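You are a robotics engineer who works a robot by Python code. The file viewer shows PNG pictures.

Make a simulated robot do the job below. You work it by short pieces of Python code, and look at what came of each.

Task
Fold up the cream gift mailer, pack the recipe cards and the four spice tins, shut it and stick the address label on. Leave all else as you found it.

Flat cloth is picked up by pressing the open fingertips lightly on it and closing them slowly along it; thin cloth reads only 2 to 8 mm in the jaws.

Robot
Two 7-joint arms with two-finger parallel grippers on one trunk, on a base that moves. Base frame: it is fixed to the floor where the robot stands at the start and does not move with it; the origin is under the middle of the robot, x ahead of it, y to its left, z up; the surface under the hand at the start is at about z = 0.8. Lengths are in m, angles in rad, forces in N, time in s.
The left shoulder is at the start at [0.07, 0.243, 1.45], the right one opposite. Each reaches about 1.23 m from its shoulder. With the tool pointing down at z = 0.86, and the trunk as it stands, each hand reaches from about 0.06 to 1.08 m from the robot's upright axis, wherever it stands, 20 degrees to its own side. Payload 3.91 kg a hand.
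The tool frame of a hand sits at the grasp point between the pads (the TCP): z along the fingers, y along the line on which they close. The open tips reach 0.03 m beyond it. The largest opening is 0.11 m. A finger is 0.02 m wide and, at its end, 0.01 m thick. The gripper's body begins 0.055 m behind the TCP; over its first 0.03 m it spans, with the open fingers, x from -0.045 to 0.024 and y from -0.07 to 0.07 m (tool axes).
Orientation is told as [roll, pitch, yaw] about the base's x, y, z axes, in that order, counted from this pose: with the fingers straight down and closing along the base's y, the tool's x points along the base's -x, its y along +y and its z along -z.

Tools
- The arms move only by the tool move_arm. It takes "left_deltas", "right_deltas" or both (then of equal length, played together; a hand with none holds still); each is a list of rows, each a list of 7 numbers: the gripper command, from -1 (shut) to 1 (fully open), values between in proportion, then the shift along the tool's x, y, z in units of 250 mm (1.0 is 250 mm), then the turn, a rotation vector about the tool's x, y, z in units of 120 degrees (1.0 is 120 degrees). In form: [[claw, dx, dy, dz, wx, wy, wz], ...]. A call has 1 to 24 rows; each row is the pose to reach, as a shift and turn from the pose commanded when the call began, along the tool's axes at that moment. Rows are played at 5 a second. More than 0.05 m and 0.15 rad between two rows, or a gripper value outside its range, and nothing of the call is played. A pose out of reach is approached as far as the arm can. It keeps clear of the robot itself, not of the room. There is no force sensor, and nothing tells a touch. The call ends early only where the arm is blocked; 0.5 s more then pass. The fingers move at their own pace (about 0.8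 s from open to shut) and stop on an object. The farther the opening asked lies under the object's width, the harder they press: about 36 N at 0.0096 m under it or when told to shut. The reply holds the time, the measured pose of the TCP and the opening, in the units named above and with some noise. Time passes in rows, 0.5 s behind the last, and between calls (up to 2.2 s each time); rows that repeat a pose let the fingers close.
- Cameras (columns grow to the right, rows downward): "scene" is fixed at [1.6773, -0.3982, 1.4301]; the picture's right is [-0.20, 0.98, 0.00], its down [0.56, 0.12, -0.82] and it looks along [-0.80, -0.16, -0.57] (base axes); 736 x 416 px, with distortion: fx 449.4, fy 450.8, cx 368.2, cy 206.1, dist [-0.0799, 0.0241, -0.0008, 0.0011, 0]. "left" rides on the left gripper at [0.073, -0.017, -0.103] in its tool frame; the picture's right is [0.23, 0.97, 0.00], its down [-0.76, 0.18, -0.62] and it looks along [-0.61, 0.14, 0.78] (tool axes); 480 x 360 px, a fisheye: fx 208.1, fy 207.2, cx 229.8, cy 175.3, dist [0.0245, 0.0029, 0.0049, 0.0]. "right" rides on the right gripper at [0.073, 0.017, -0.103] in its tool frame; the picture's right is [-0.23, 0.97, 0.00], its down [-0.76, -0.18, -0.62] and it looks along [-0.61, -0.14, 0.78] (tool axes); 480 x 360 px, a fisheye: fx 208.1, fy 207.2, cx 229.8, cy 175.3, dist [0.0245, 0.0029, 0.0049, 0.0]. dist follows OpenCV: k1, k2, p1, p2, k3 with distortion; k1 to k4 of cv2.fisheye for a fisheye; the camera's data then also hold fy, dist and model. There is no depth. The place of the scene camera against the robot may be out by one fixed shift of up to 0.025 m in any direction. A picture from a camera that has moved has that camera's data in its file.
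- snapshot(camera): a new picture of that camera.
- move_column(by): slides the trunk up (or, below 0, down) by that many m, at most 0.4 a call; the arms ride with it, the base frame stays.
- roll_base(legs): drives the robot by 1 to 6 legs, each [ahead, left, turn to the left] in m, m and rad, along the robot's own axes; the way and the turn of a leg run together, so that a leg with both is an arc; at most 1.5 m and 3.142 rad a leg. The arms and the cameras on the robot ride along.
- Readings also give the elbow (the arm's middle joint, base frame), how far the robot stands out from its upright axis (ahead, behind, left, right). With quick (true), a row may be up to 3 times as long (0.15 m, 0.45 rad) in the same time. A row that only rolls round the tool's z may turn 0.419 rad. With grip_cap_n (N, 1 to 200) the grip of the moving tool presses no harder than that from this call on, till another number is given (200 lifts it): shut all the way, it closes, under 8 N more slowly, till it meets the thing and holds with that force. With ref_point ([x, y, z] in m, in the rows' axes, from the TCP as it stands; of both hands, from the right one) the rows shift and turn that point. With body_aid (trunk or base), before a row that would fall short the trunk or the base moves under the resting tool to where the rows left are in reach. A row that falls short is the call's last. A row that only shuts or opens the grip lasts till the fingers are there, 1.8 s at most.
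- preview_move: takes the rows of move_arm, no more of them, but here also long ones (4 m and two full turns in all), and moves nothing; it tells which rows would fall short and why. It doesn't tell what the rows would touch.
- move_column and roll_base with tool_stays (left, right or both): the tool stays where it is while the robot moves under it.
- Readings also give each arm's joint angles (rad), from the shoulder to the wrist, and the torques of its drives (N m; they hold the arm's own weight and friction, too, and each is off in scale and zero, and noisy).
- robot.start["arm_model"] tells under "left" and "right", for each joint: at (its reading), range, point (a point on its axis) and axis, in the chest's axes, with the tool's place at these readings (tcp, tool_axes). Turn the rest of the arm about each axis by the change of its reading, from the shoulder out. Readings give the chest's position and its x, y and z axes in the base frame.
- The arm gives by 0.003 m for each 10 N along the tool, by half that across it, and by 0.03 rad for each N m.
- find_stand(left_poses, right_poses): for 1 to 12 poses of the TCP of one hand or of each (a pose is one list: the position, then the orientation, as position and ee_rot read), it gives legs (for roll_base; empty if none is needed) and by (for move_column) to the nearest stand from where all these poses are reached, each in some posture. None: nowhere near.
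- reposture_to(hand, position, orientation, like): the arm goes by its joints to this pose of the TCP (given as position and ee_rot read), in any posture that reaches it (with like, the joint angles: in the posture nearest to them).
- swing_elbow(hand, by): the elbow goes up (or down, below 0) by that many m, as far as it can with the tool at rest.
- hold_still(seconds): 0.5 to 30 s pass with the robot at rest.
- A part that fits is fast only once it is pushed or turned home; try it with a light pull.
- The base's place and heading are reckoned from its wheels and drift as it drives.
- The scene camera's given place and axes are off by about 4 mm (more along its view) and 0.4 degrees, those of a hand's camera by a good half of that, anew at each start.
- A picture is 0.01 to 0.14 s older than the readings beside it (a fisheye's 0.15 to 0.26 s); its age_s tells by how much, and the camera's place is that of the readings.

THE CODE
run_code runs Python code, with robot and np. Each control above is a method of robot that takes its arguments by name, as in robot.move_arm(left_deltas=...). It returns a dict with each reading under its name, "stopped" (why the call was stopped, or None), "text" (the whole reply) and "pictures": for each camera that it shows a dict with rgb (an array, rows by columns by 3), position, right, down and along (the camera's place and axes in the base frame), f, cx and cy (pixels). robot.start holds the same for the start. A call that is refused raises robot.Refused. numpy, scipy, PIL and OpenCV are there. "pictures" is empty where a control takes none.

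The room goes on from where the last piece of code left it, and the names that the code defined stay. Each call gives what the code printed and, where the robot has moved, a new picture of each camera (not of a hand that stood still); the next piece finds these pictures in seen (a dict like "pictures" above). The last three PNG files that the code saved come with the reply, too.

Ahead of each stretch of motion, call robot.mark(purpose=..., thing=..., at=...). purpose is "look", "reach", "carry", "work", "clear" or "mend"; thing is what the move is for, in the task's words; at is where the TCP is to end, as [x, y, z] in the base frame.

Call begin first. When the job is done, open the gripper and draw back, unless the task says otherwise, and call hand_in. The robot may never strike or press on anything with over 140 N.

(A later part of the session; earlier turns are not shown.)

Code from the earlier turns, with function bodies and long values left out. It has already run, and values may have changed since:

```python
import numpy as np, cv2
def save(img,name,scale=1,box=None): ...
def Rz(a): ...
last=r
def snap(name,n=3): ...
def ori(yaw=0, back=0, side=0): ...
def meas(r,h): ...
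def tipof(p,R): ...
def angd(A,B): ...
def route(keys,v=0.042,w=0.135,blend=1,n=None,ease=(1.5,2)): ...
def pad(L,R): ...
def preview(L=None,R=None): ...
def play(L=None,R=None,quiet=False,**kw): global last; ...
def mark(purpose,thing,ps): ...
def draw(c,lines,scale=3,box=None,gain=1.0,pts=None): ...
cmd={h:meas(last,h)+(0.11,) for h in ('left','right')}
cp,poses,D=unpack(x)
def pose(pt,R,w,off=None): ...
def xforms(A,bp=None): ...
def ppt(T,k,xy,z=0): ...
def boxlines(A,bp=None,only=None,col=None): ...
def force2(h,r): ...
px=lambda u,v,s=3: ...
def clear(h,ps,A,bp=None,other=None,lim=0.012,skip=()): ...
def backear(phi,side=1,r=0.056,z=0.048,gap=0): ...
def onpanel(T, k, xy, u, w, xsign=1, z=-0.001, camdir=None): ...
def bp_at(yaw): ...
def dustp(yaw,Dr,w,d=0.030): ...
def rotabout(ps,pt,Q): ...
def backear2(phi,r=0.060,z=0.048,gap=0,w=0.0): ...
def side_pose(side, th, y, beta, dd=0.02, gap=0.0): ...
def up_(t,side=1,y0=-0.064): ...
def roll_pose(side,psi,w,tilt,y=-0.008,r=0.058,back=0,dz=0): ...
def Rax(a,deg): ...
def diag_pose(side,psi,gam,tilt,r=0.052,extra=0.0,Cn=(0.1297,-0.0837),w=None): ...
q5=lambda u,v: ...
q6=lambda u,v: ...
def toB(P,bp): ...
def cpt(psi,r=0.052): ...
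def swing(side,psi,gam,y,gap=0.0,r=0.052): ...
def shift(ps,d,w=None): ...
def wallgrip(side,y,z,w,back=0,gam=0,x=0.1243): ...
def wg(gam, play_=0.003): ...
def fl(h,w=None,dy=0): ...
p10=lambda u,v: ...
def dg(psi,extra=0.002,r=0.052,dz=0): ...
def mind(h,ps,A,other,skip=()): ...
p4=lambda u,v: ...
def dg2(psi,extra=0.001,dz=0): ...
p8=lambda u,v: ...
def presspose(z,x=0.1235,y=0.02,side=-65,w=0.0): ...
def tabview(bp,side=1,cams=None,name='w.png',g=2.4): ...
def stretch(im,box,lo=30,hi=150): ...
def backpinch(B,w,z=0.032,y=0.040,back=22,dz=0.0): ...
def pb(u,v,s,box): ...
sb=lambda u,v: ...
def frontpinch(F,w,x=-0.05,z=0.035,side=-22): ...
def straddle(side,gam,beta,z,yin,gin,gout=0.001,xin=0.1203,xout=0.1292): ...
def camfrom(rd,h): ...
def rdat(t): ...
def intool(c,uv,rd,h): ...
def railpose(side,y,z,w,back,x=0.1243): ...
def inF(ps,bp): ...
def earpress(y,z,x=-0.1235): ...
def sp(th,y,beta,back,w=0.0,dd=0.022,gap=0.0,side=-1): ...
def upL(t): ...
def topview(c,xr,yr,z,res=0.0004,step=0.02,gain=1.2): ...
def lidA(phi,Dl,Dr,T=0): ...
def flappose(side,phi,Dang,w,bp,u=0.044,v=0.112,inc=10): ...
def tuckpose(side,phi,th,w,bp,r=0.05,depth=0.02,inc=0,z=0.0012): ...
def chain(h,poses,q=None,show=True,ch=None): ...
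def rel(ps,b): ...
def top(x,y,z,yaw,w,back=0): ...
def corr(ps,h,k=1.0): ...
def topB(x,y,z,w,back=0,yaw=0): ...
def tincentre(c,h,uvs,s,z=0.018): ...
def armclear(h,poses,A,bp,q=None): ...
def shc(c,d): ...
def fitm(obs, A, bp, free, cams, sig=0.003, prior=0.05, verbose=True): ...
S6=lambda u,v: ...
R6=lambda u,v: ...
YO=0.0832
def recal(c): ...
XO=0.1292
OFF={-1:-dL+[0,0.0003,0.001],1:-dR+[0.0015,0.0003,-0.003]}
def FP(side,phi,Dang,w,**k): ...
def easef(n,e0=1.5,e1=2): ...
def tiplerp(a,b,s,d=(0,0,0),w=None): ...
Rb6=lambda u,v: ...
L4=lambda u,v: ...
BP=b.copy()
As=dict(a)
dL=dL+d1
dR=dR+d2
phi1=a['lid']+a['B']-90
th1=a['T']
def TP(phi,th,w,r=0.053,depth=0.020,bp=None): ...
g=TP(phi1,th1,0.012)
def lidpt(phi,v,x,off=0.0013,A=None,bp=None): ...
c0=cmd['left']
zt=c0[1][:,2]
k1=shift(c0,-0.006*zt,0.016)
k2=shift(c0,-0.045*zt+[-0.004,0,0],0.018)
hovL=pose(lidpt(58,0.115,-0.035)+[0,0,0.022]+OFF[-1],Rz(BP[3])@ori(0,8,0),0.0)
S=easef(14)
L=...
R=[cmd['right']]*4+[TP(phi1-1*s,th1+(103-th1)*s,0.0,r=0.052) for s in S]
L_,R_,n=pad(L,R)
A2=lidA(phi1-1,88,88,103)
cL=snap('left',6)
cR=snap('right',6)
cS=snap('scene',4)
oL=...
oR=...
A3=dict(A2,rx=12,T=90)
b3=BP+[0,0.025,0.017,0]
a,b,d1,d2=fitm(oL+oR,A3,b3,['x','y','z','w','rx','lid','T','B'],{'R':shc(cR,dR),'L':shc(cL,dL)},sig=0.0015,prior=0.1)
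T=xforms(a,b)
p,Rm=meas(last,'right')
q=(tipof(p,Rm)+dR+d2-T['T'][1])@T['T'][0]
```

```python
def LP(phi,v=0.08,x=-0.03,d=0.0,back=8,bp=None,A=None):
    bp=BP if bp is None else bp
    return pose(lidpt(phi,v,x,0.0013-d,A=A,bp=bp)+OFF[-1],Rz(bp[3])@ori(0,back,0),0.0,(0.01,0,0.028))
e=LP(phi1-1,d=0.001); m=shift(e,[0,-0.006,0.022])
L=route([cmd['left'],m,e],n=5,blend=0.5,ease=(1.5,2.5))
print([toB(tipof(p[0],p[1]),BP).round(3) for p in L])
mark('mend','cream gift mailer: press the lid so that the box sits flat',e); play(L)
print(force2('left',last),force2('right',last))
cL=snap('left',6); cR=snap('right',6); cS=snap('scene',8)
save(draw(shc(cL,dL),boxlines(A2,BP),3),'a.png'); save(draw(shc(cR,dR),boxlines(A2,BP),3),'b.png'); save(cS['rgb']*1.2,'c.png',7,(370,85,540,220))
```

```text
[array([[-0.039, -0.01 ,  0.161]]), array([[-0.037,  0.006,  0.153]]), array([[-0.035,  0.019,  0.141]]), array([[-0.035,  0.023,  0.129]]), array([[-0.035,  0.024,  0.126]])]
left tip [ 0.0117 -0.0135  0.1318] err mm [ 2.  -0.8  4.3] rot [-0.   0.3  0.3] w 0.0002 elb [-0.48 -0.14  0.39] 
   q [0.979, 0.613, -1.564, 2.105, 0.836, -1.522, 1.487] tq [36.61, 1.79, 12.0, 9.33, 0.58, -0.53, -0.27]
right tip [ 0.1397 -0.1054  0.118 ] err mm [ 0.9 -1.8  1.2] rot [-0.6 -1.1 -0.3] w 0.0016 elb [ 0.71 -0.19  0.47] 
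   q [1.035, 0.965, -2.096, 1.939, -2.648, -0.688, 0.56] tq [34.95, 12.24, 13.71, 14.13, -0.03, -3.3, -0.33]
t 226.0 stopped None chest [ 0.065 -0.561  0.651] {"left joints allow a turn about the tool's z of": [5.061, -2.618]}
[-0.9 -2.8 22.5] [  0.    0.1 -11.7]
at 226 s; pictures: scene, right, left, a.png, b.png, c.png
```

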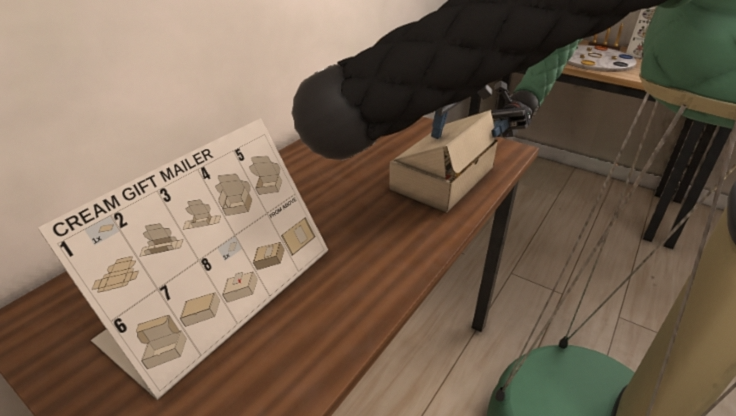

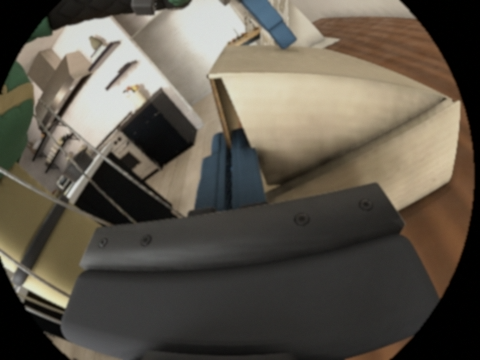

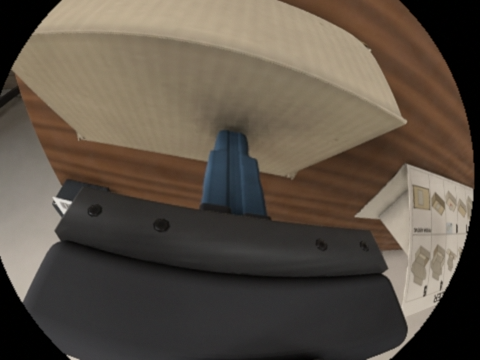

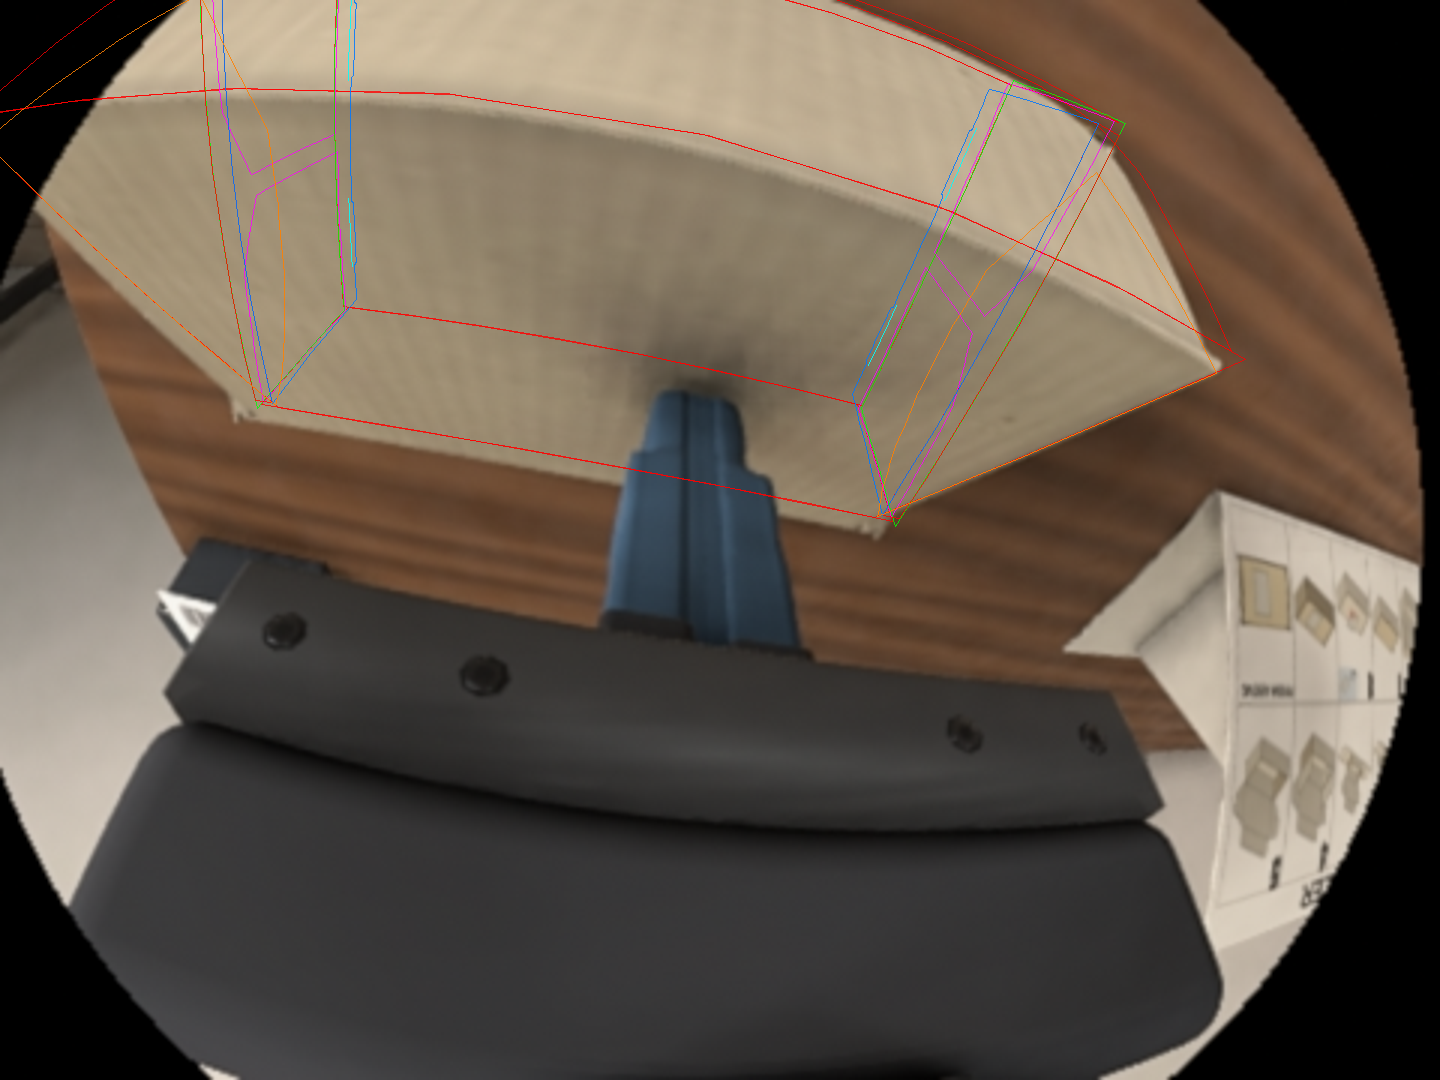

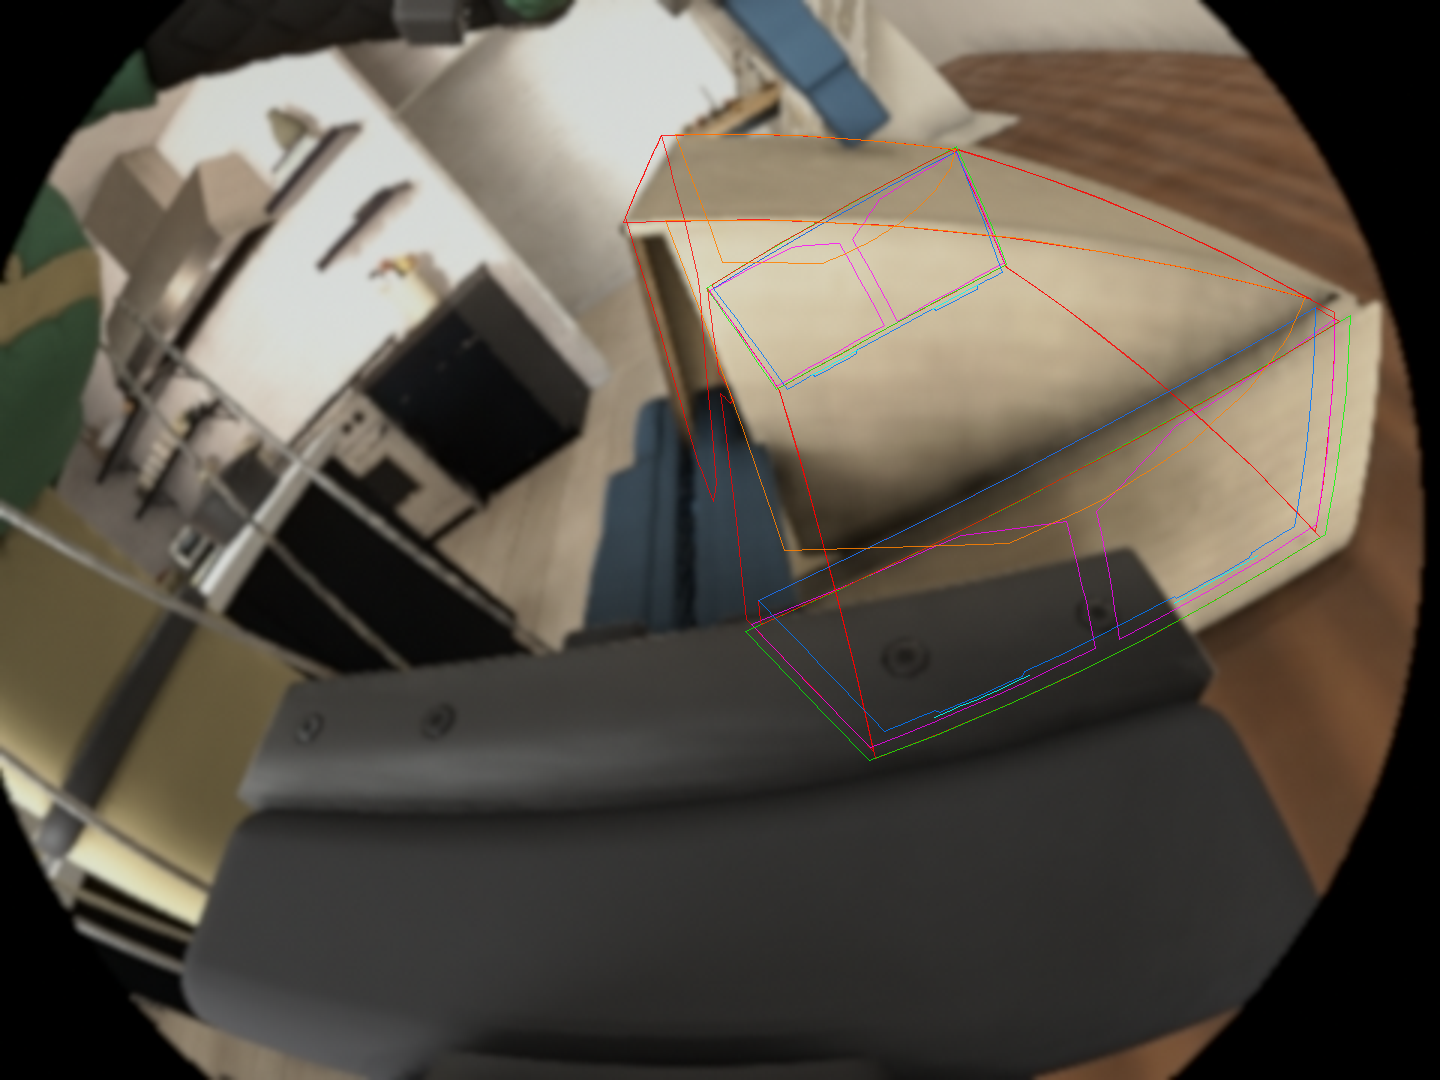

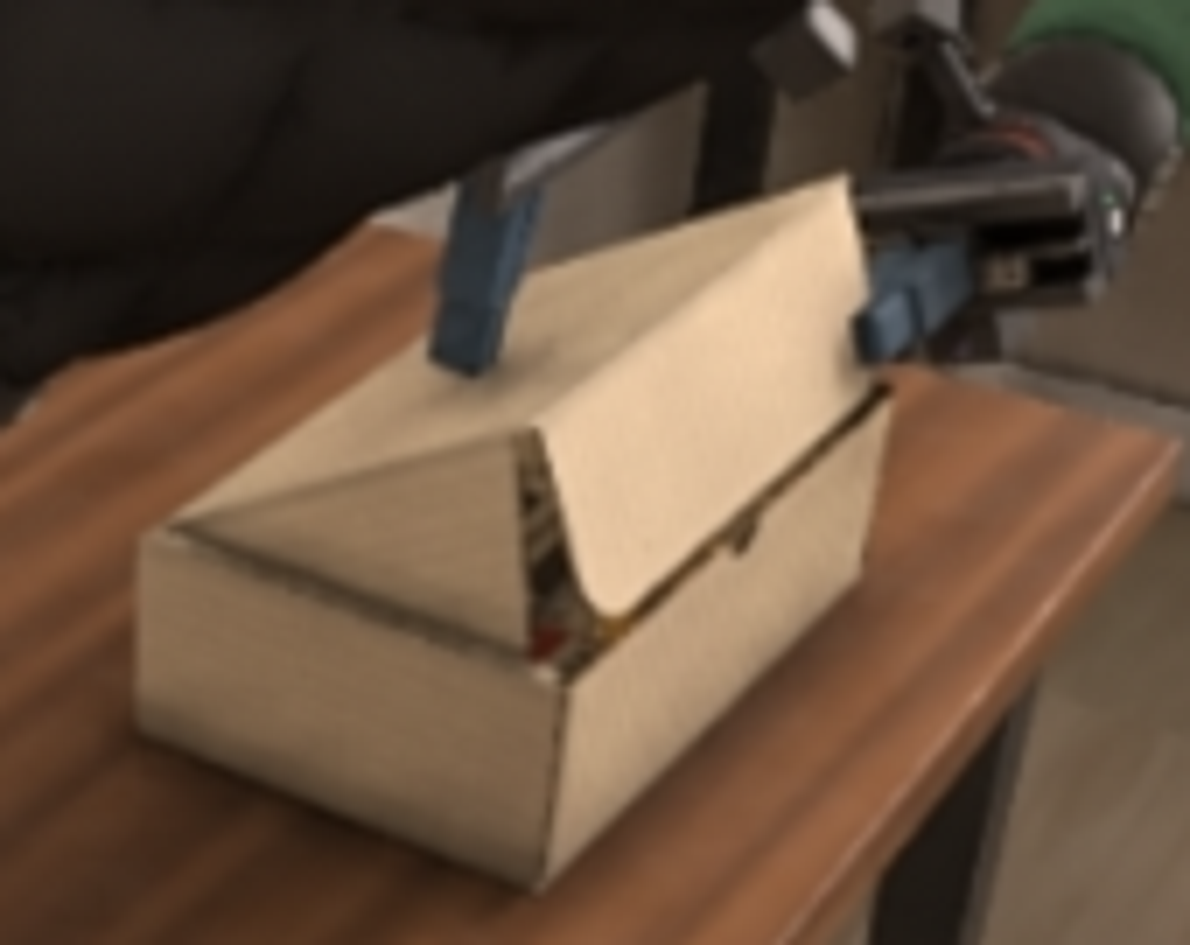

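```python
S7=lambda u,v:pb(u,v,7,(370,85)); ZT=0.0794; ZB=-0.002
oS=[('S','lid',(-0.118,0.3225,-0.0013),S7(535,425)),('S','lid',(0.118,0.3225,-0.0013),S7(848,175)),('S','T',((-0.09,0.397,-0.0013),(0.09,0.397,-0.0013)),S7(660,578)),('S','T',((-0.09,0.397,-0.0013),(0.09,0.397,-0.0013)),S7(850,405)),
    ('S','floor',(-XO,-YO,ZT),S7(563,688)),('S','floor',(XO,-YO,ZT),S7(890,388)),('S','floor',(-XO,-YO,ZB),S7(540,893)),('S','floor',(XO,-YO,ZB),S7(862,575)),('S','floor',(-XO,YO,ZB),S7(133,730)),('S','floor',(-XO,YO,ZT),S7(141,535)),
    ('S','F',((-0.1,-0.162,-0.0013),(0.1,-0.162,-0.0013)),S7(800,475))]
oL=[('L','lid',(-0.118,0.3225,-0.0013),px(1221,366)),('L','B',((-0.1,0.1625,-0.0013),(0.1,0.1625,-0.0013)),px(400,441)),('L','B',((-0.1,0.1625,-0.0013),(0.1,0.1625,-0.0013)),px(800,521)),
    ('L','floor',(-XO,YO,ZT),px(878,538)),('L','floor',(XO,YO,ZT),px(235,422)),('L','floor',(-XO,-YO,ZT),px(1113,150)),('L','T',((-0.09,0.397,-0.0013),(0.09,0.397,-0.0013)),px(900,22)),('L','lid',((-0.1,0.3222,-0.001),(0.1,0.3222,-0.001)),px(300,92))]
oR=[('R','lid',(0.118,0.3225,-0.0013),px(620,230)),('R','Dr',(0.117,0.314),px(662,233)),('R','B',(0.1265,0.162,-0.0013),px(1355,298)),('R','floor',(XO,YO,ZT),px(1381,303)),('R','floor',(XO,YO,ZB),px(1352,540)),
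    ('R','floor',((XO,YO,ZB),(XO,-YO,ZB)),px(1200,632)),('R','Dr',((0.189,0.29),(0.117,0.314)),px(722,380)),('R','T',((-0.112,0.33,0.0013),(-0.112,0.37,0.0013)),px(700,345))]
cams={'R':shc(cR,dR),'L':shc(cL,dL),'S':cS}
a,b,d1,d2=fitm(oS+oL+oR,dict(A2,rx=0,ry=0),BP,['x','y','z','w','rx','ry','lid','T','B','F'],cams,sig=0.002,prior=0.1)
a,b,d1,d2=fitm(oS+oL+oR,dict(A2,rx=0,ry=0),BP,['x','y','w','lid','T','B','F'],cams,sig=0.002,prior=0.1)
def tipgap(a,b):
    T=xforms(a,b); t=toB(ppt(T,'T',(0,D['ty']),-0.0013),b)[0]; f=toB(ppt(T,'F',(0.05,-D['fw']),0.0013),b)[0]; h=toB(ppt(T,'B',(0,D['bw'])),b)[0]
    print('tuck tip',t.round(4),'wall inner top',f.round(4),'margin mm',round((np.hypot(*(f-h)[1:])-np.hypot(*(t-h)[1:]))*1000,1),'phi',round(a['lid']+a['B']-90,1))
tipgap(a,b)
save(draw(cS,boxlines(a,b),7,(370,85,540,220)),'c.png'); save(draw(shc(cR,dR+d2),boxlines(a,b),3),'b.png'); save(draw(shc(cL,dL+d1),boxlines(a,b),3),'a.png')
```

```text
res [-0.2 -0.4  0.5 -0.1 -1.  -1.1 -0.3  0.1  0.4 -0.  -0.3 -0.1 -0.1 -0.1  0.1 -0.  -0.5 -0.1  0.   0.5 -0.9  2.3  0.3 -0.3  0.2  2.6  0.3 -1.2  0.1 -0.5  0.1
 -3.3 -0.1  0.1 -0.5  2.9  0.7 -0.5  0.9 -1.   0.2 -1.4 -1.1  6. ] 
 [ 0.0501 -0.0288  0.0046 -0.0002] {'rx': -0.0, 'ry': -1.2, 'lid': 58.1, 'T': 98.2, 'B': 91.5, 'F': 88.3} dL [0.0001 0.0003 0.0001] dR [-0.0002  0.0018  0.0001]
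res [ 0.6 -1.2  0.4  0.9 -0.9 -1.5 -0.  -0.3 -0.2  1.4 -0.3 -0.2 -0.9  1.4 -0.1  0.1 -0.3 -0.3  0.   0.5 -0.7  0.9  0.3 -0.2  1.   4.  -0.9 -1.1 -0.2 -0.5  0.5
 -3.6  0.   0.1 -0.4  2.8  1.6 -0.   1.5 -1.7 -0.8 -2.2 -0.9  4.6] 
 [ 0.0498 -0.0279  0.002   0.005 ] {'lid': 57.2, 'T': 98.6, 'B': 92.0, 'F': 89.2} dL [ 0.0008  0.0007 -0.0015] dR [ 0.0008  0.0027 -0.0043]
tuck tip [ 0.     -0.0882  0.0921] wall inner top [ 0.05   -0.0811  0.0808] margin mm -7.5 phi 59.2
at 226 s; pictures: c.png, b.png, a.png
```

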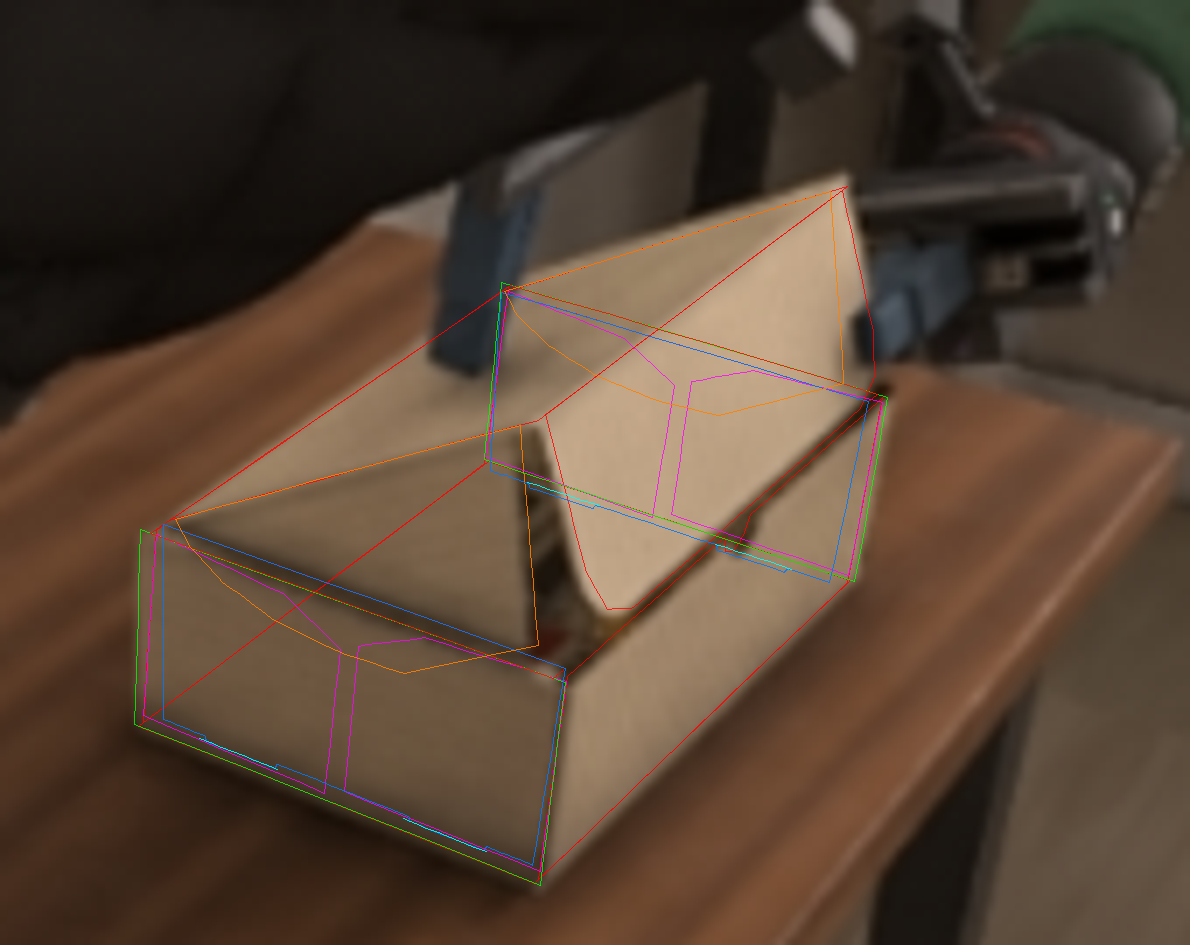

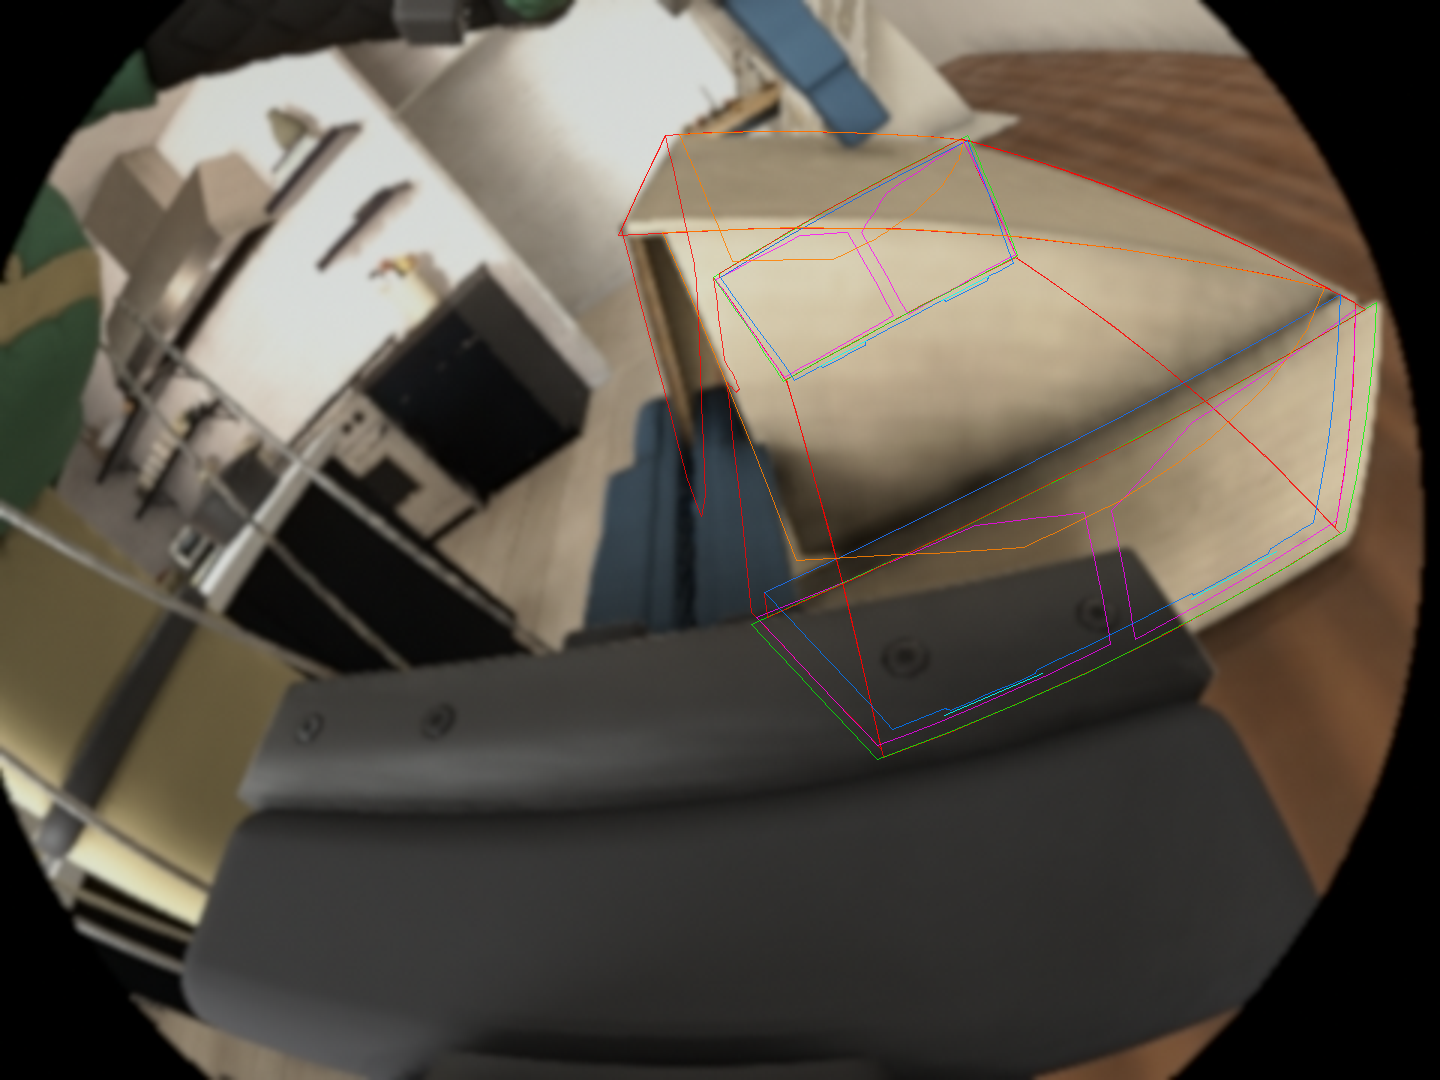

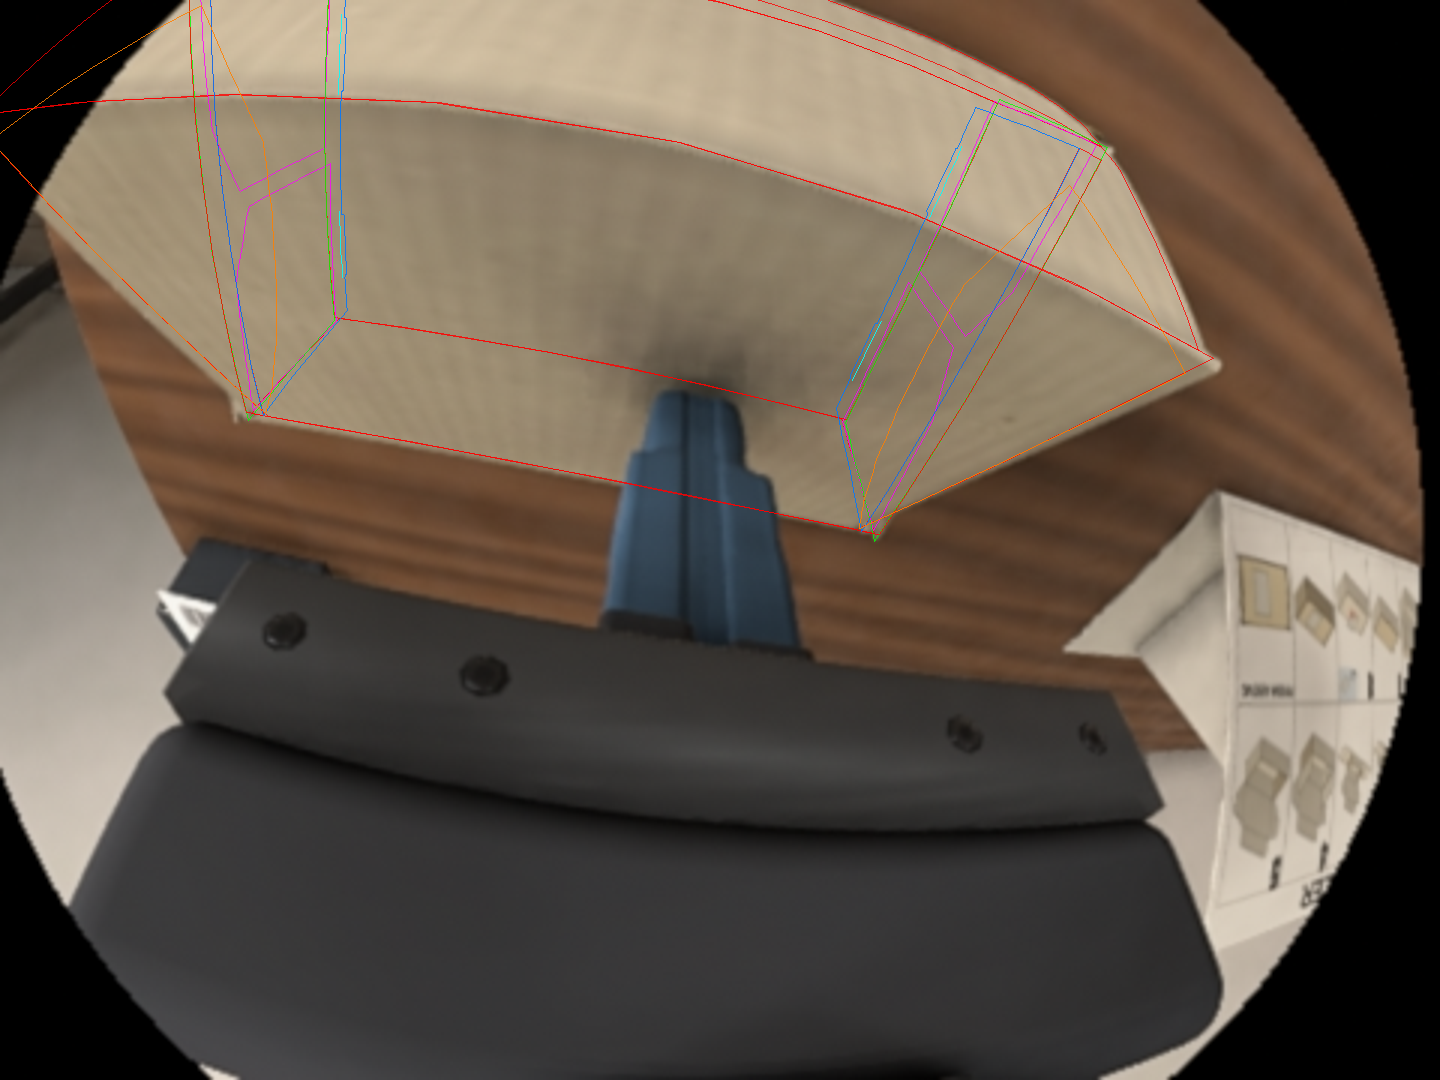

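```python
hp=ppt(xforms(a,b),'B',(0,D['bw'])); ax=Rz(b[3])@[1,0,0]
eR=shift(rotabout(cmd['right'],hp,Rax(ax,1.0)),[0,0.0105,0]); eL=shift(cmd['left'],[0,0.0105,0.0005])
print((eR[0]-cmd['right'][0]).round(4))
L=route([cmd['left'],eL],n=3); R=route([cmd['right'],eR],n=3)
mark('work','cream gift mailer: bring the tuck behind the front wall',eR); play(L,R)
print(force2('left',last),force2('right',last))
cL=snap('left',6); cR=snap('right',6); cS=snap('scene',8)
A3=dict(a,B=86,lid=a['lid']+6.5,T=101)
save(cL['rgb']*1.15,'a.png',3); save(cR['rgb']*1.15,'b.png',3); save(cS['rgb']*1.2,'c.png',7,(370,85,540,220))
```

```text
[ 0.      0.0099 -0.0027]
left tip [ 0.0104 -0.0035  0.1284] err mm [ 0.7 -1.4  0.4] rot [0.1 0.3 0.3] w 0.0002 elb [-0.48 -0.14  0.39] 
   q [0.99, 0.609, -1.569, 2.086, 0.843, -1.511, 1.478] tq [43.01, 0.02, 16.9, 14.18, 0.52, -0.43, -0.21]
right tip [ 0.1396 -0.0928  0.116 ] err mm [0.7 1.2 1.8] rot [-0.5 -0.8  0.3] w 0.0015 elb [ 0.71 -0.18  0.47] 
   q [1.047, 0.955, -2.1, 1.916, -2.663, -0.709, 0.567] tq [33.2, 11.35, 13.01, 11.18, 0.48, -1.7, -0.23]
t 227.0 stopped None chest [ 0.065 -0.558  0.649] {"left joints allow a turn about the tool's z of": [5.061, -2.618], "right joints allow a turn about the tool's z of": [2.618, -3.665]}
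[-0.9 -0.6  8.4] [ 2.8 -1.8 -4.8]
at 227 s; pictures: scene, right, left, a.png, b.png, c.png
```

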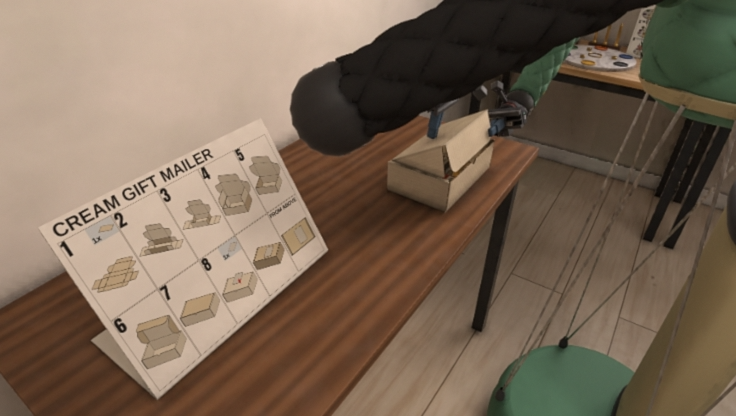

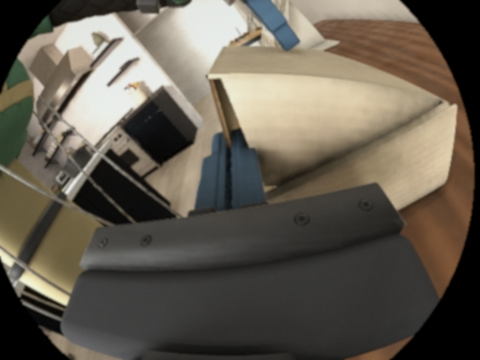

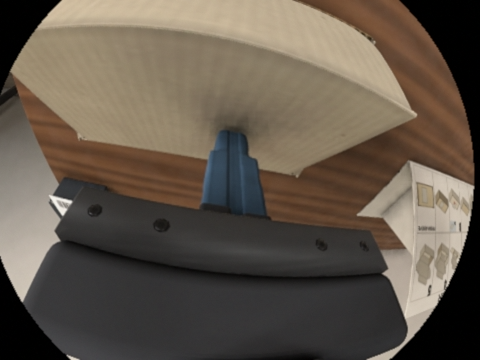

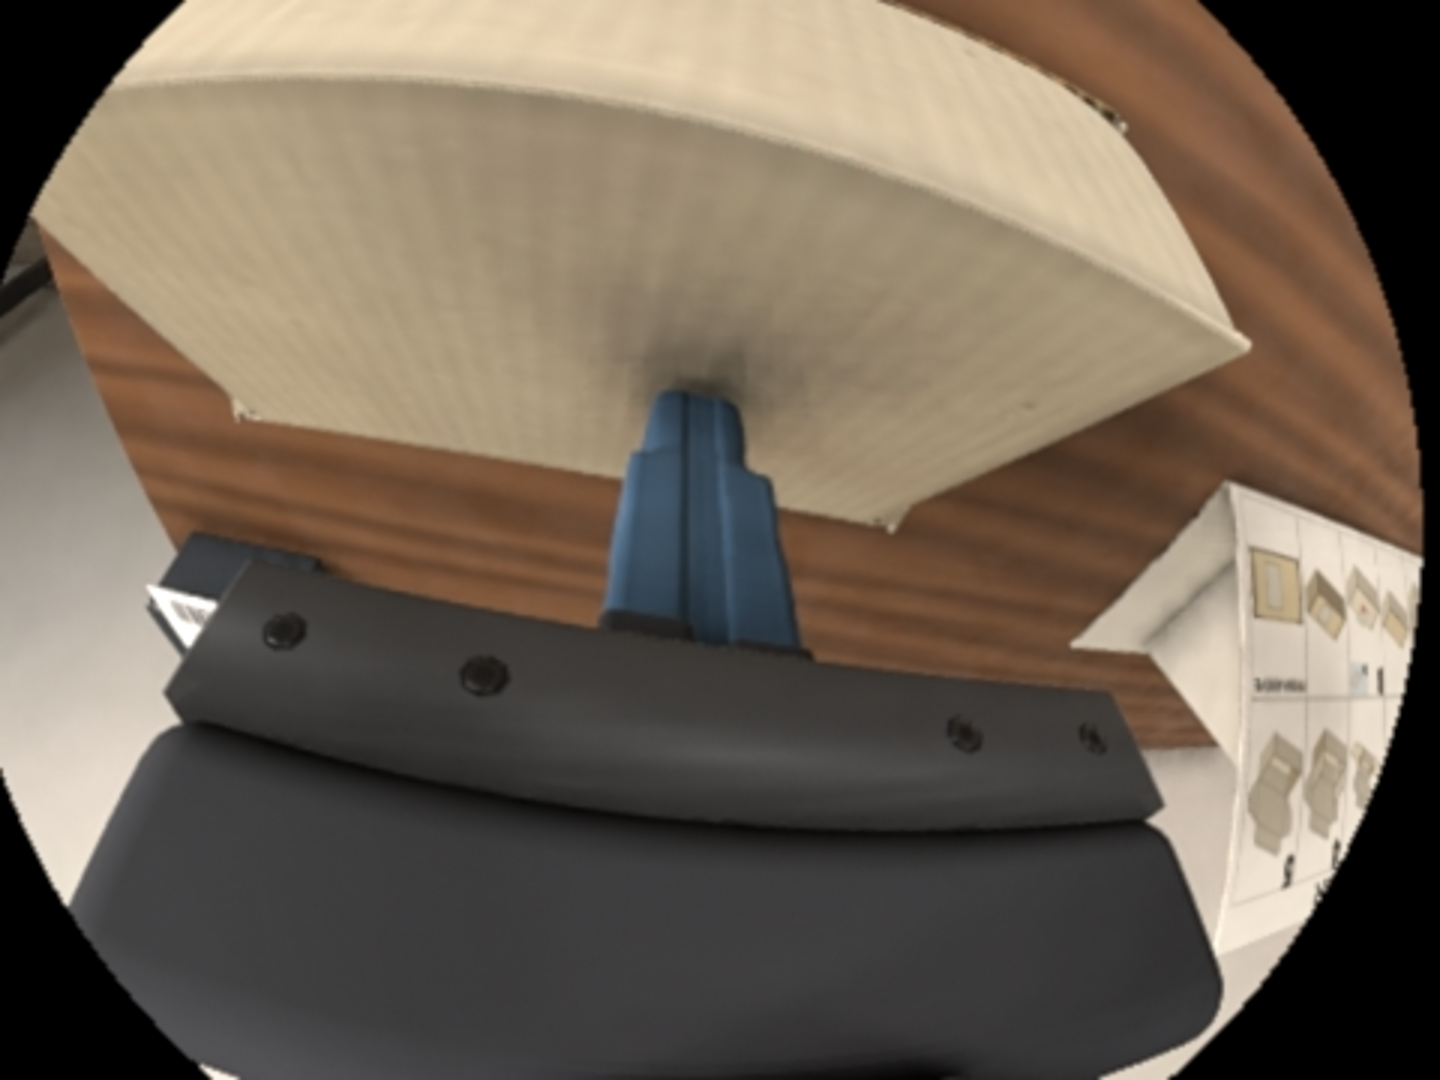

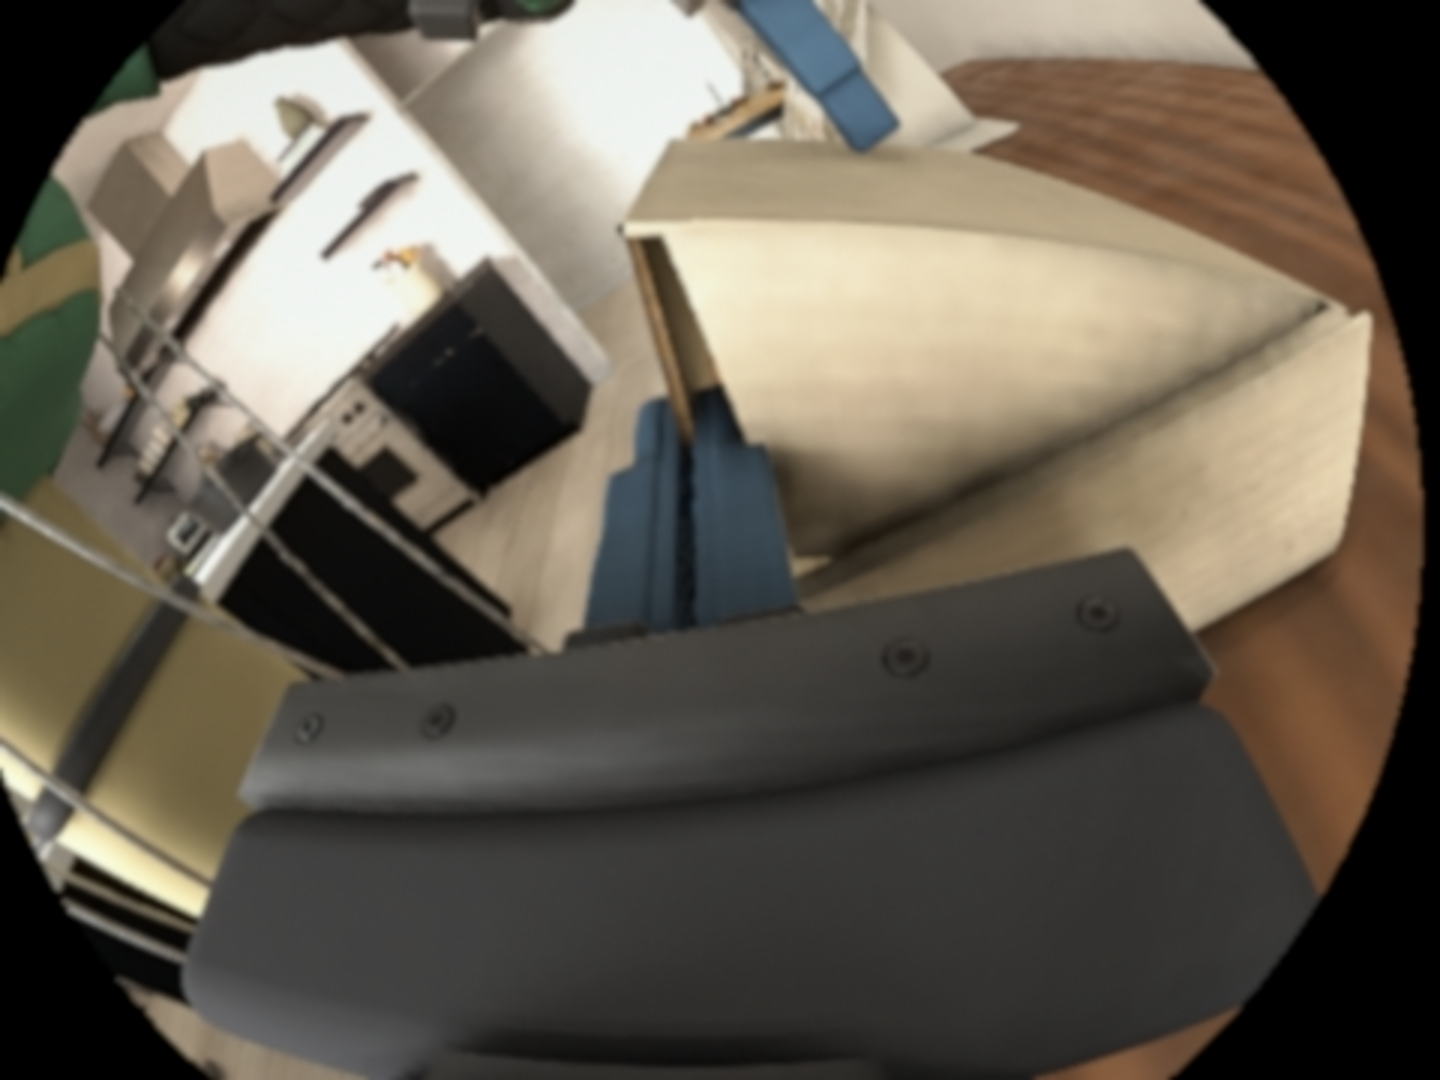

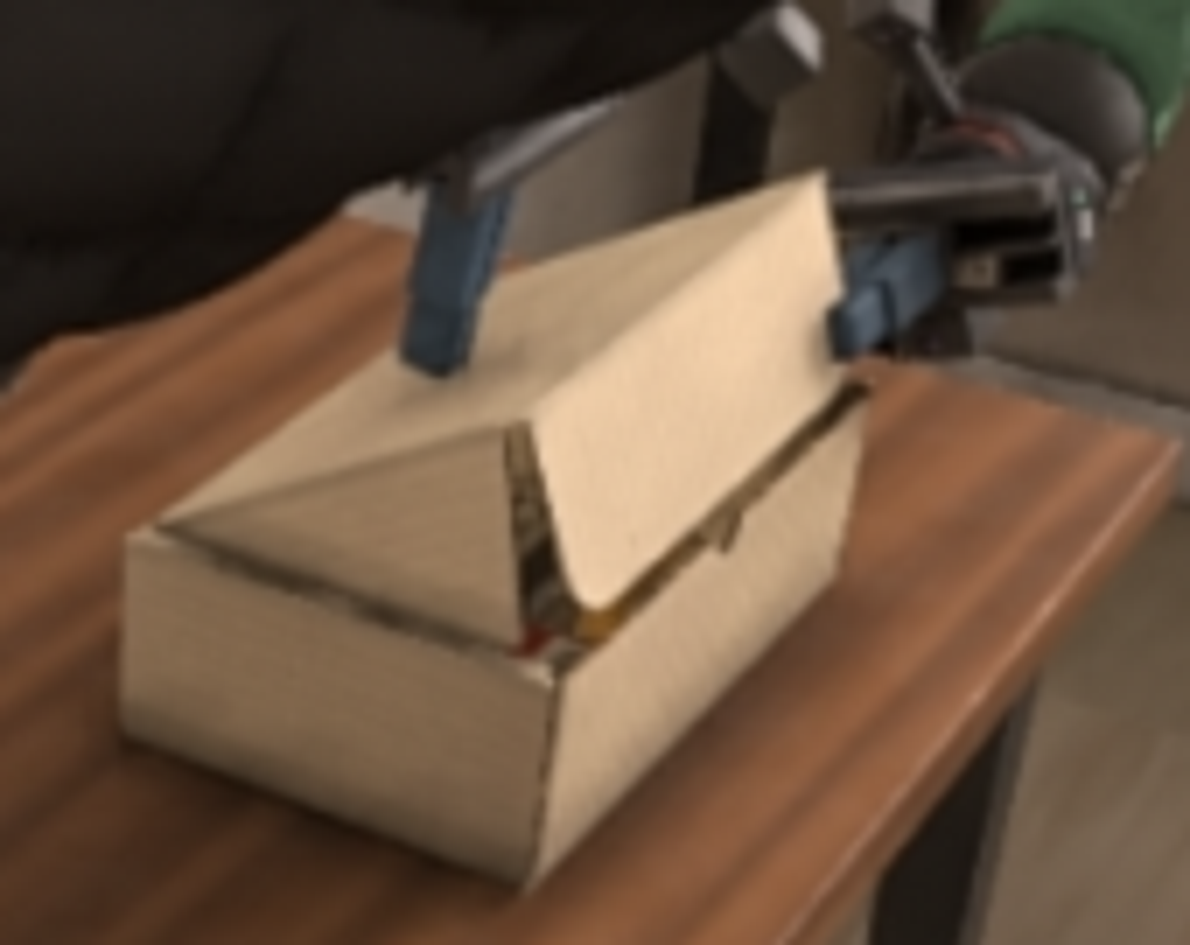

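```python
TE=((-0.09,0.397,-0.0013),(0.09,0.397,-0.0013))
oS=[('S','lid',(-0.118,0.3225,-0.0013),S7(527,418)),('S','lid',(0.118,0.3225,-0.0013),S7(825,169)),('S','T',TE,S7(650,567)),('S','T',TE,S7(825,400)),
    ('S','floor',(-XO,-YO,ZT),S7(555,684)),('S','floor',(XO,-YO,ZT),S7(870,385)),('S','floor',(-XO,-YO,ZB),S7(527,890)),('S','floor',(XO,-YO,ZB),S7(838,577)),('S','floor',(-XO,YO,ZB),S7(120,730)),('S','floor',(-XO,YO,ZT),S7(127,537)),
    ('S','F',((-0.1,-0.162,-0.0013),(0.1,-0.162,-0.0013)),S7(780,478))]
oL=[('L','lid',(-0.118,0.3225,-0.0013),px(1250,346)),('L','B',((-0.1,0.1625,-0.0013),(0.1,0.1625,-0.0013)),px(400,440)),('L','B',((-0.1,0.1625,-0.0013),(0.1,0.1625,-0.0013)),px(800,513)),
    ('L','floor',(-XO,YO,ZT),px(893,532)),('L','floor',(XO,YO,ZT),px(237,422)),('L','floor',(-XO,-YO,ZT),px(1128,127)),('L','T',TE,px(900,10)),('L','lid',((-0.1,0.3222,-0.001),(0.1,0.3222,-0.001)),px(300,78)),('L','F',((-0.1,-0.162,-0.0013),(0.1,-0.162,-0.0013)),px(1085,91))]
oR=[('R','lid',(0.118,0.3225,-0.0013),px(619,230)),('R','Dr',(0.117,0.314),px(662,235)),('R','B',(0.1265,0.162,-0.0013),px(1343,310)),('R','floor',(XO,YO,ZT),px(1371,314)),('R','floor',(XO,YO,ZB),px(1338,550)),
    ('R','floor',((XO,YO,ZB),(XO,-YO,ZB)),px(1200,632)),('R','Dr',((0.189,0.29),(0.117,0.314)),px(722,385)),('R','T',((0.112,0.33),(0.112,0.37)),px(686,430)),('R','T',((0.112,0.33),(0.112,0.37)),px(633,245))]
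cams={'R':shc(cR,dR),'L':shc(cL,dL),'S':cS}
a,b,d1,d2=fitm(oS+oL+oR,dict(a,rx=0,ry=0),b,['x','y','z','w','rx','ry','lid','T','B','F'],cams,sig=0.002,prior=0.1); tipgap(a,b)
aR,bR_,_,_=fitm(oR,a,b,['x','y','z','rx','lid','T','B'],cams,sig=0.0001,prior=0.1); tipgap(aR,bR_)
save(draw(cS,boxlines(a,b),7,(370,85,540,220)),'c.png'); save(draw(shc(cR,dR+d2),boxlines(a,b),3),'b.png'); save(cL['rgb']*1.2,'a.png',10,(280,0,420,90))
```

```text
res [-0.6 -0.2  0.3  0.1 -0.3 -0.5 -0.3  0.2 -0.  -0.   0.4 -0.   0.1 -0.9  0.1  0.3 -0.3 -0.1 -0.1  0.4 -0.4  1.9  0.5 -0.3  0.2  2.3  0.4 -1.6  0.2  0.5 -1.5
  0.  -1.5 -0.2  1.5 -0.9  3.7  1.1 -0.8  1.8 -0.6 -0.3 -1.1 -1.5 -0.4 -0.6] 
 [ 0.0482 -0.0226  0.0036  0.0236] {'rx': 0.0, 'ry': -0.9, 'lid': 58.0, 'T': 101.4, 'B': 91.2, 'F': 87.2} dL [ 0.0001 -0.0006 -0.0007] dR [-0.      0.002   0.0011]
tuck tip [-0.0014 -0.0838  0.0907] wall inner top [ 0.0488 -0.084   0.0815] margin mm -0.1 phi 59.2
res [-1.7  0.3  1.  -0.4  1.3  1.5 -0.1  0.4 -0.2 -1.9 -2.3 -0.7  0.  -0.9] 
 [ 0.0467 -0.0227  0.0025  0.0236] {'rx': -0.5, 'lid': 55.8, 'T': 102.3, 'B': 93.8} dL [ 0.  0. -0.] dR [0. 0. 0.]
tuck tip [-0.0013 -0.0855  0.0901] wall inner top [ 0.0488 -0.0833  0.0822] margin mm -2.5 phi 59.5
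at 227 s; pictures: c.png, b.png, a.png
```

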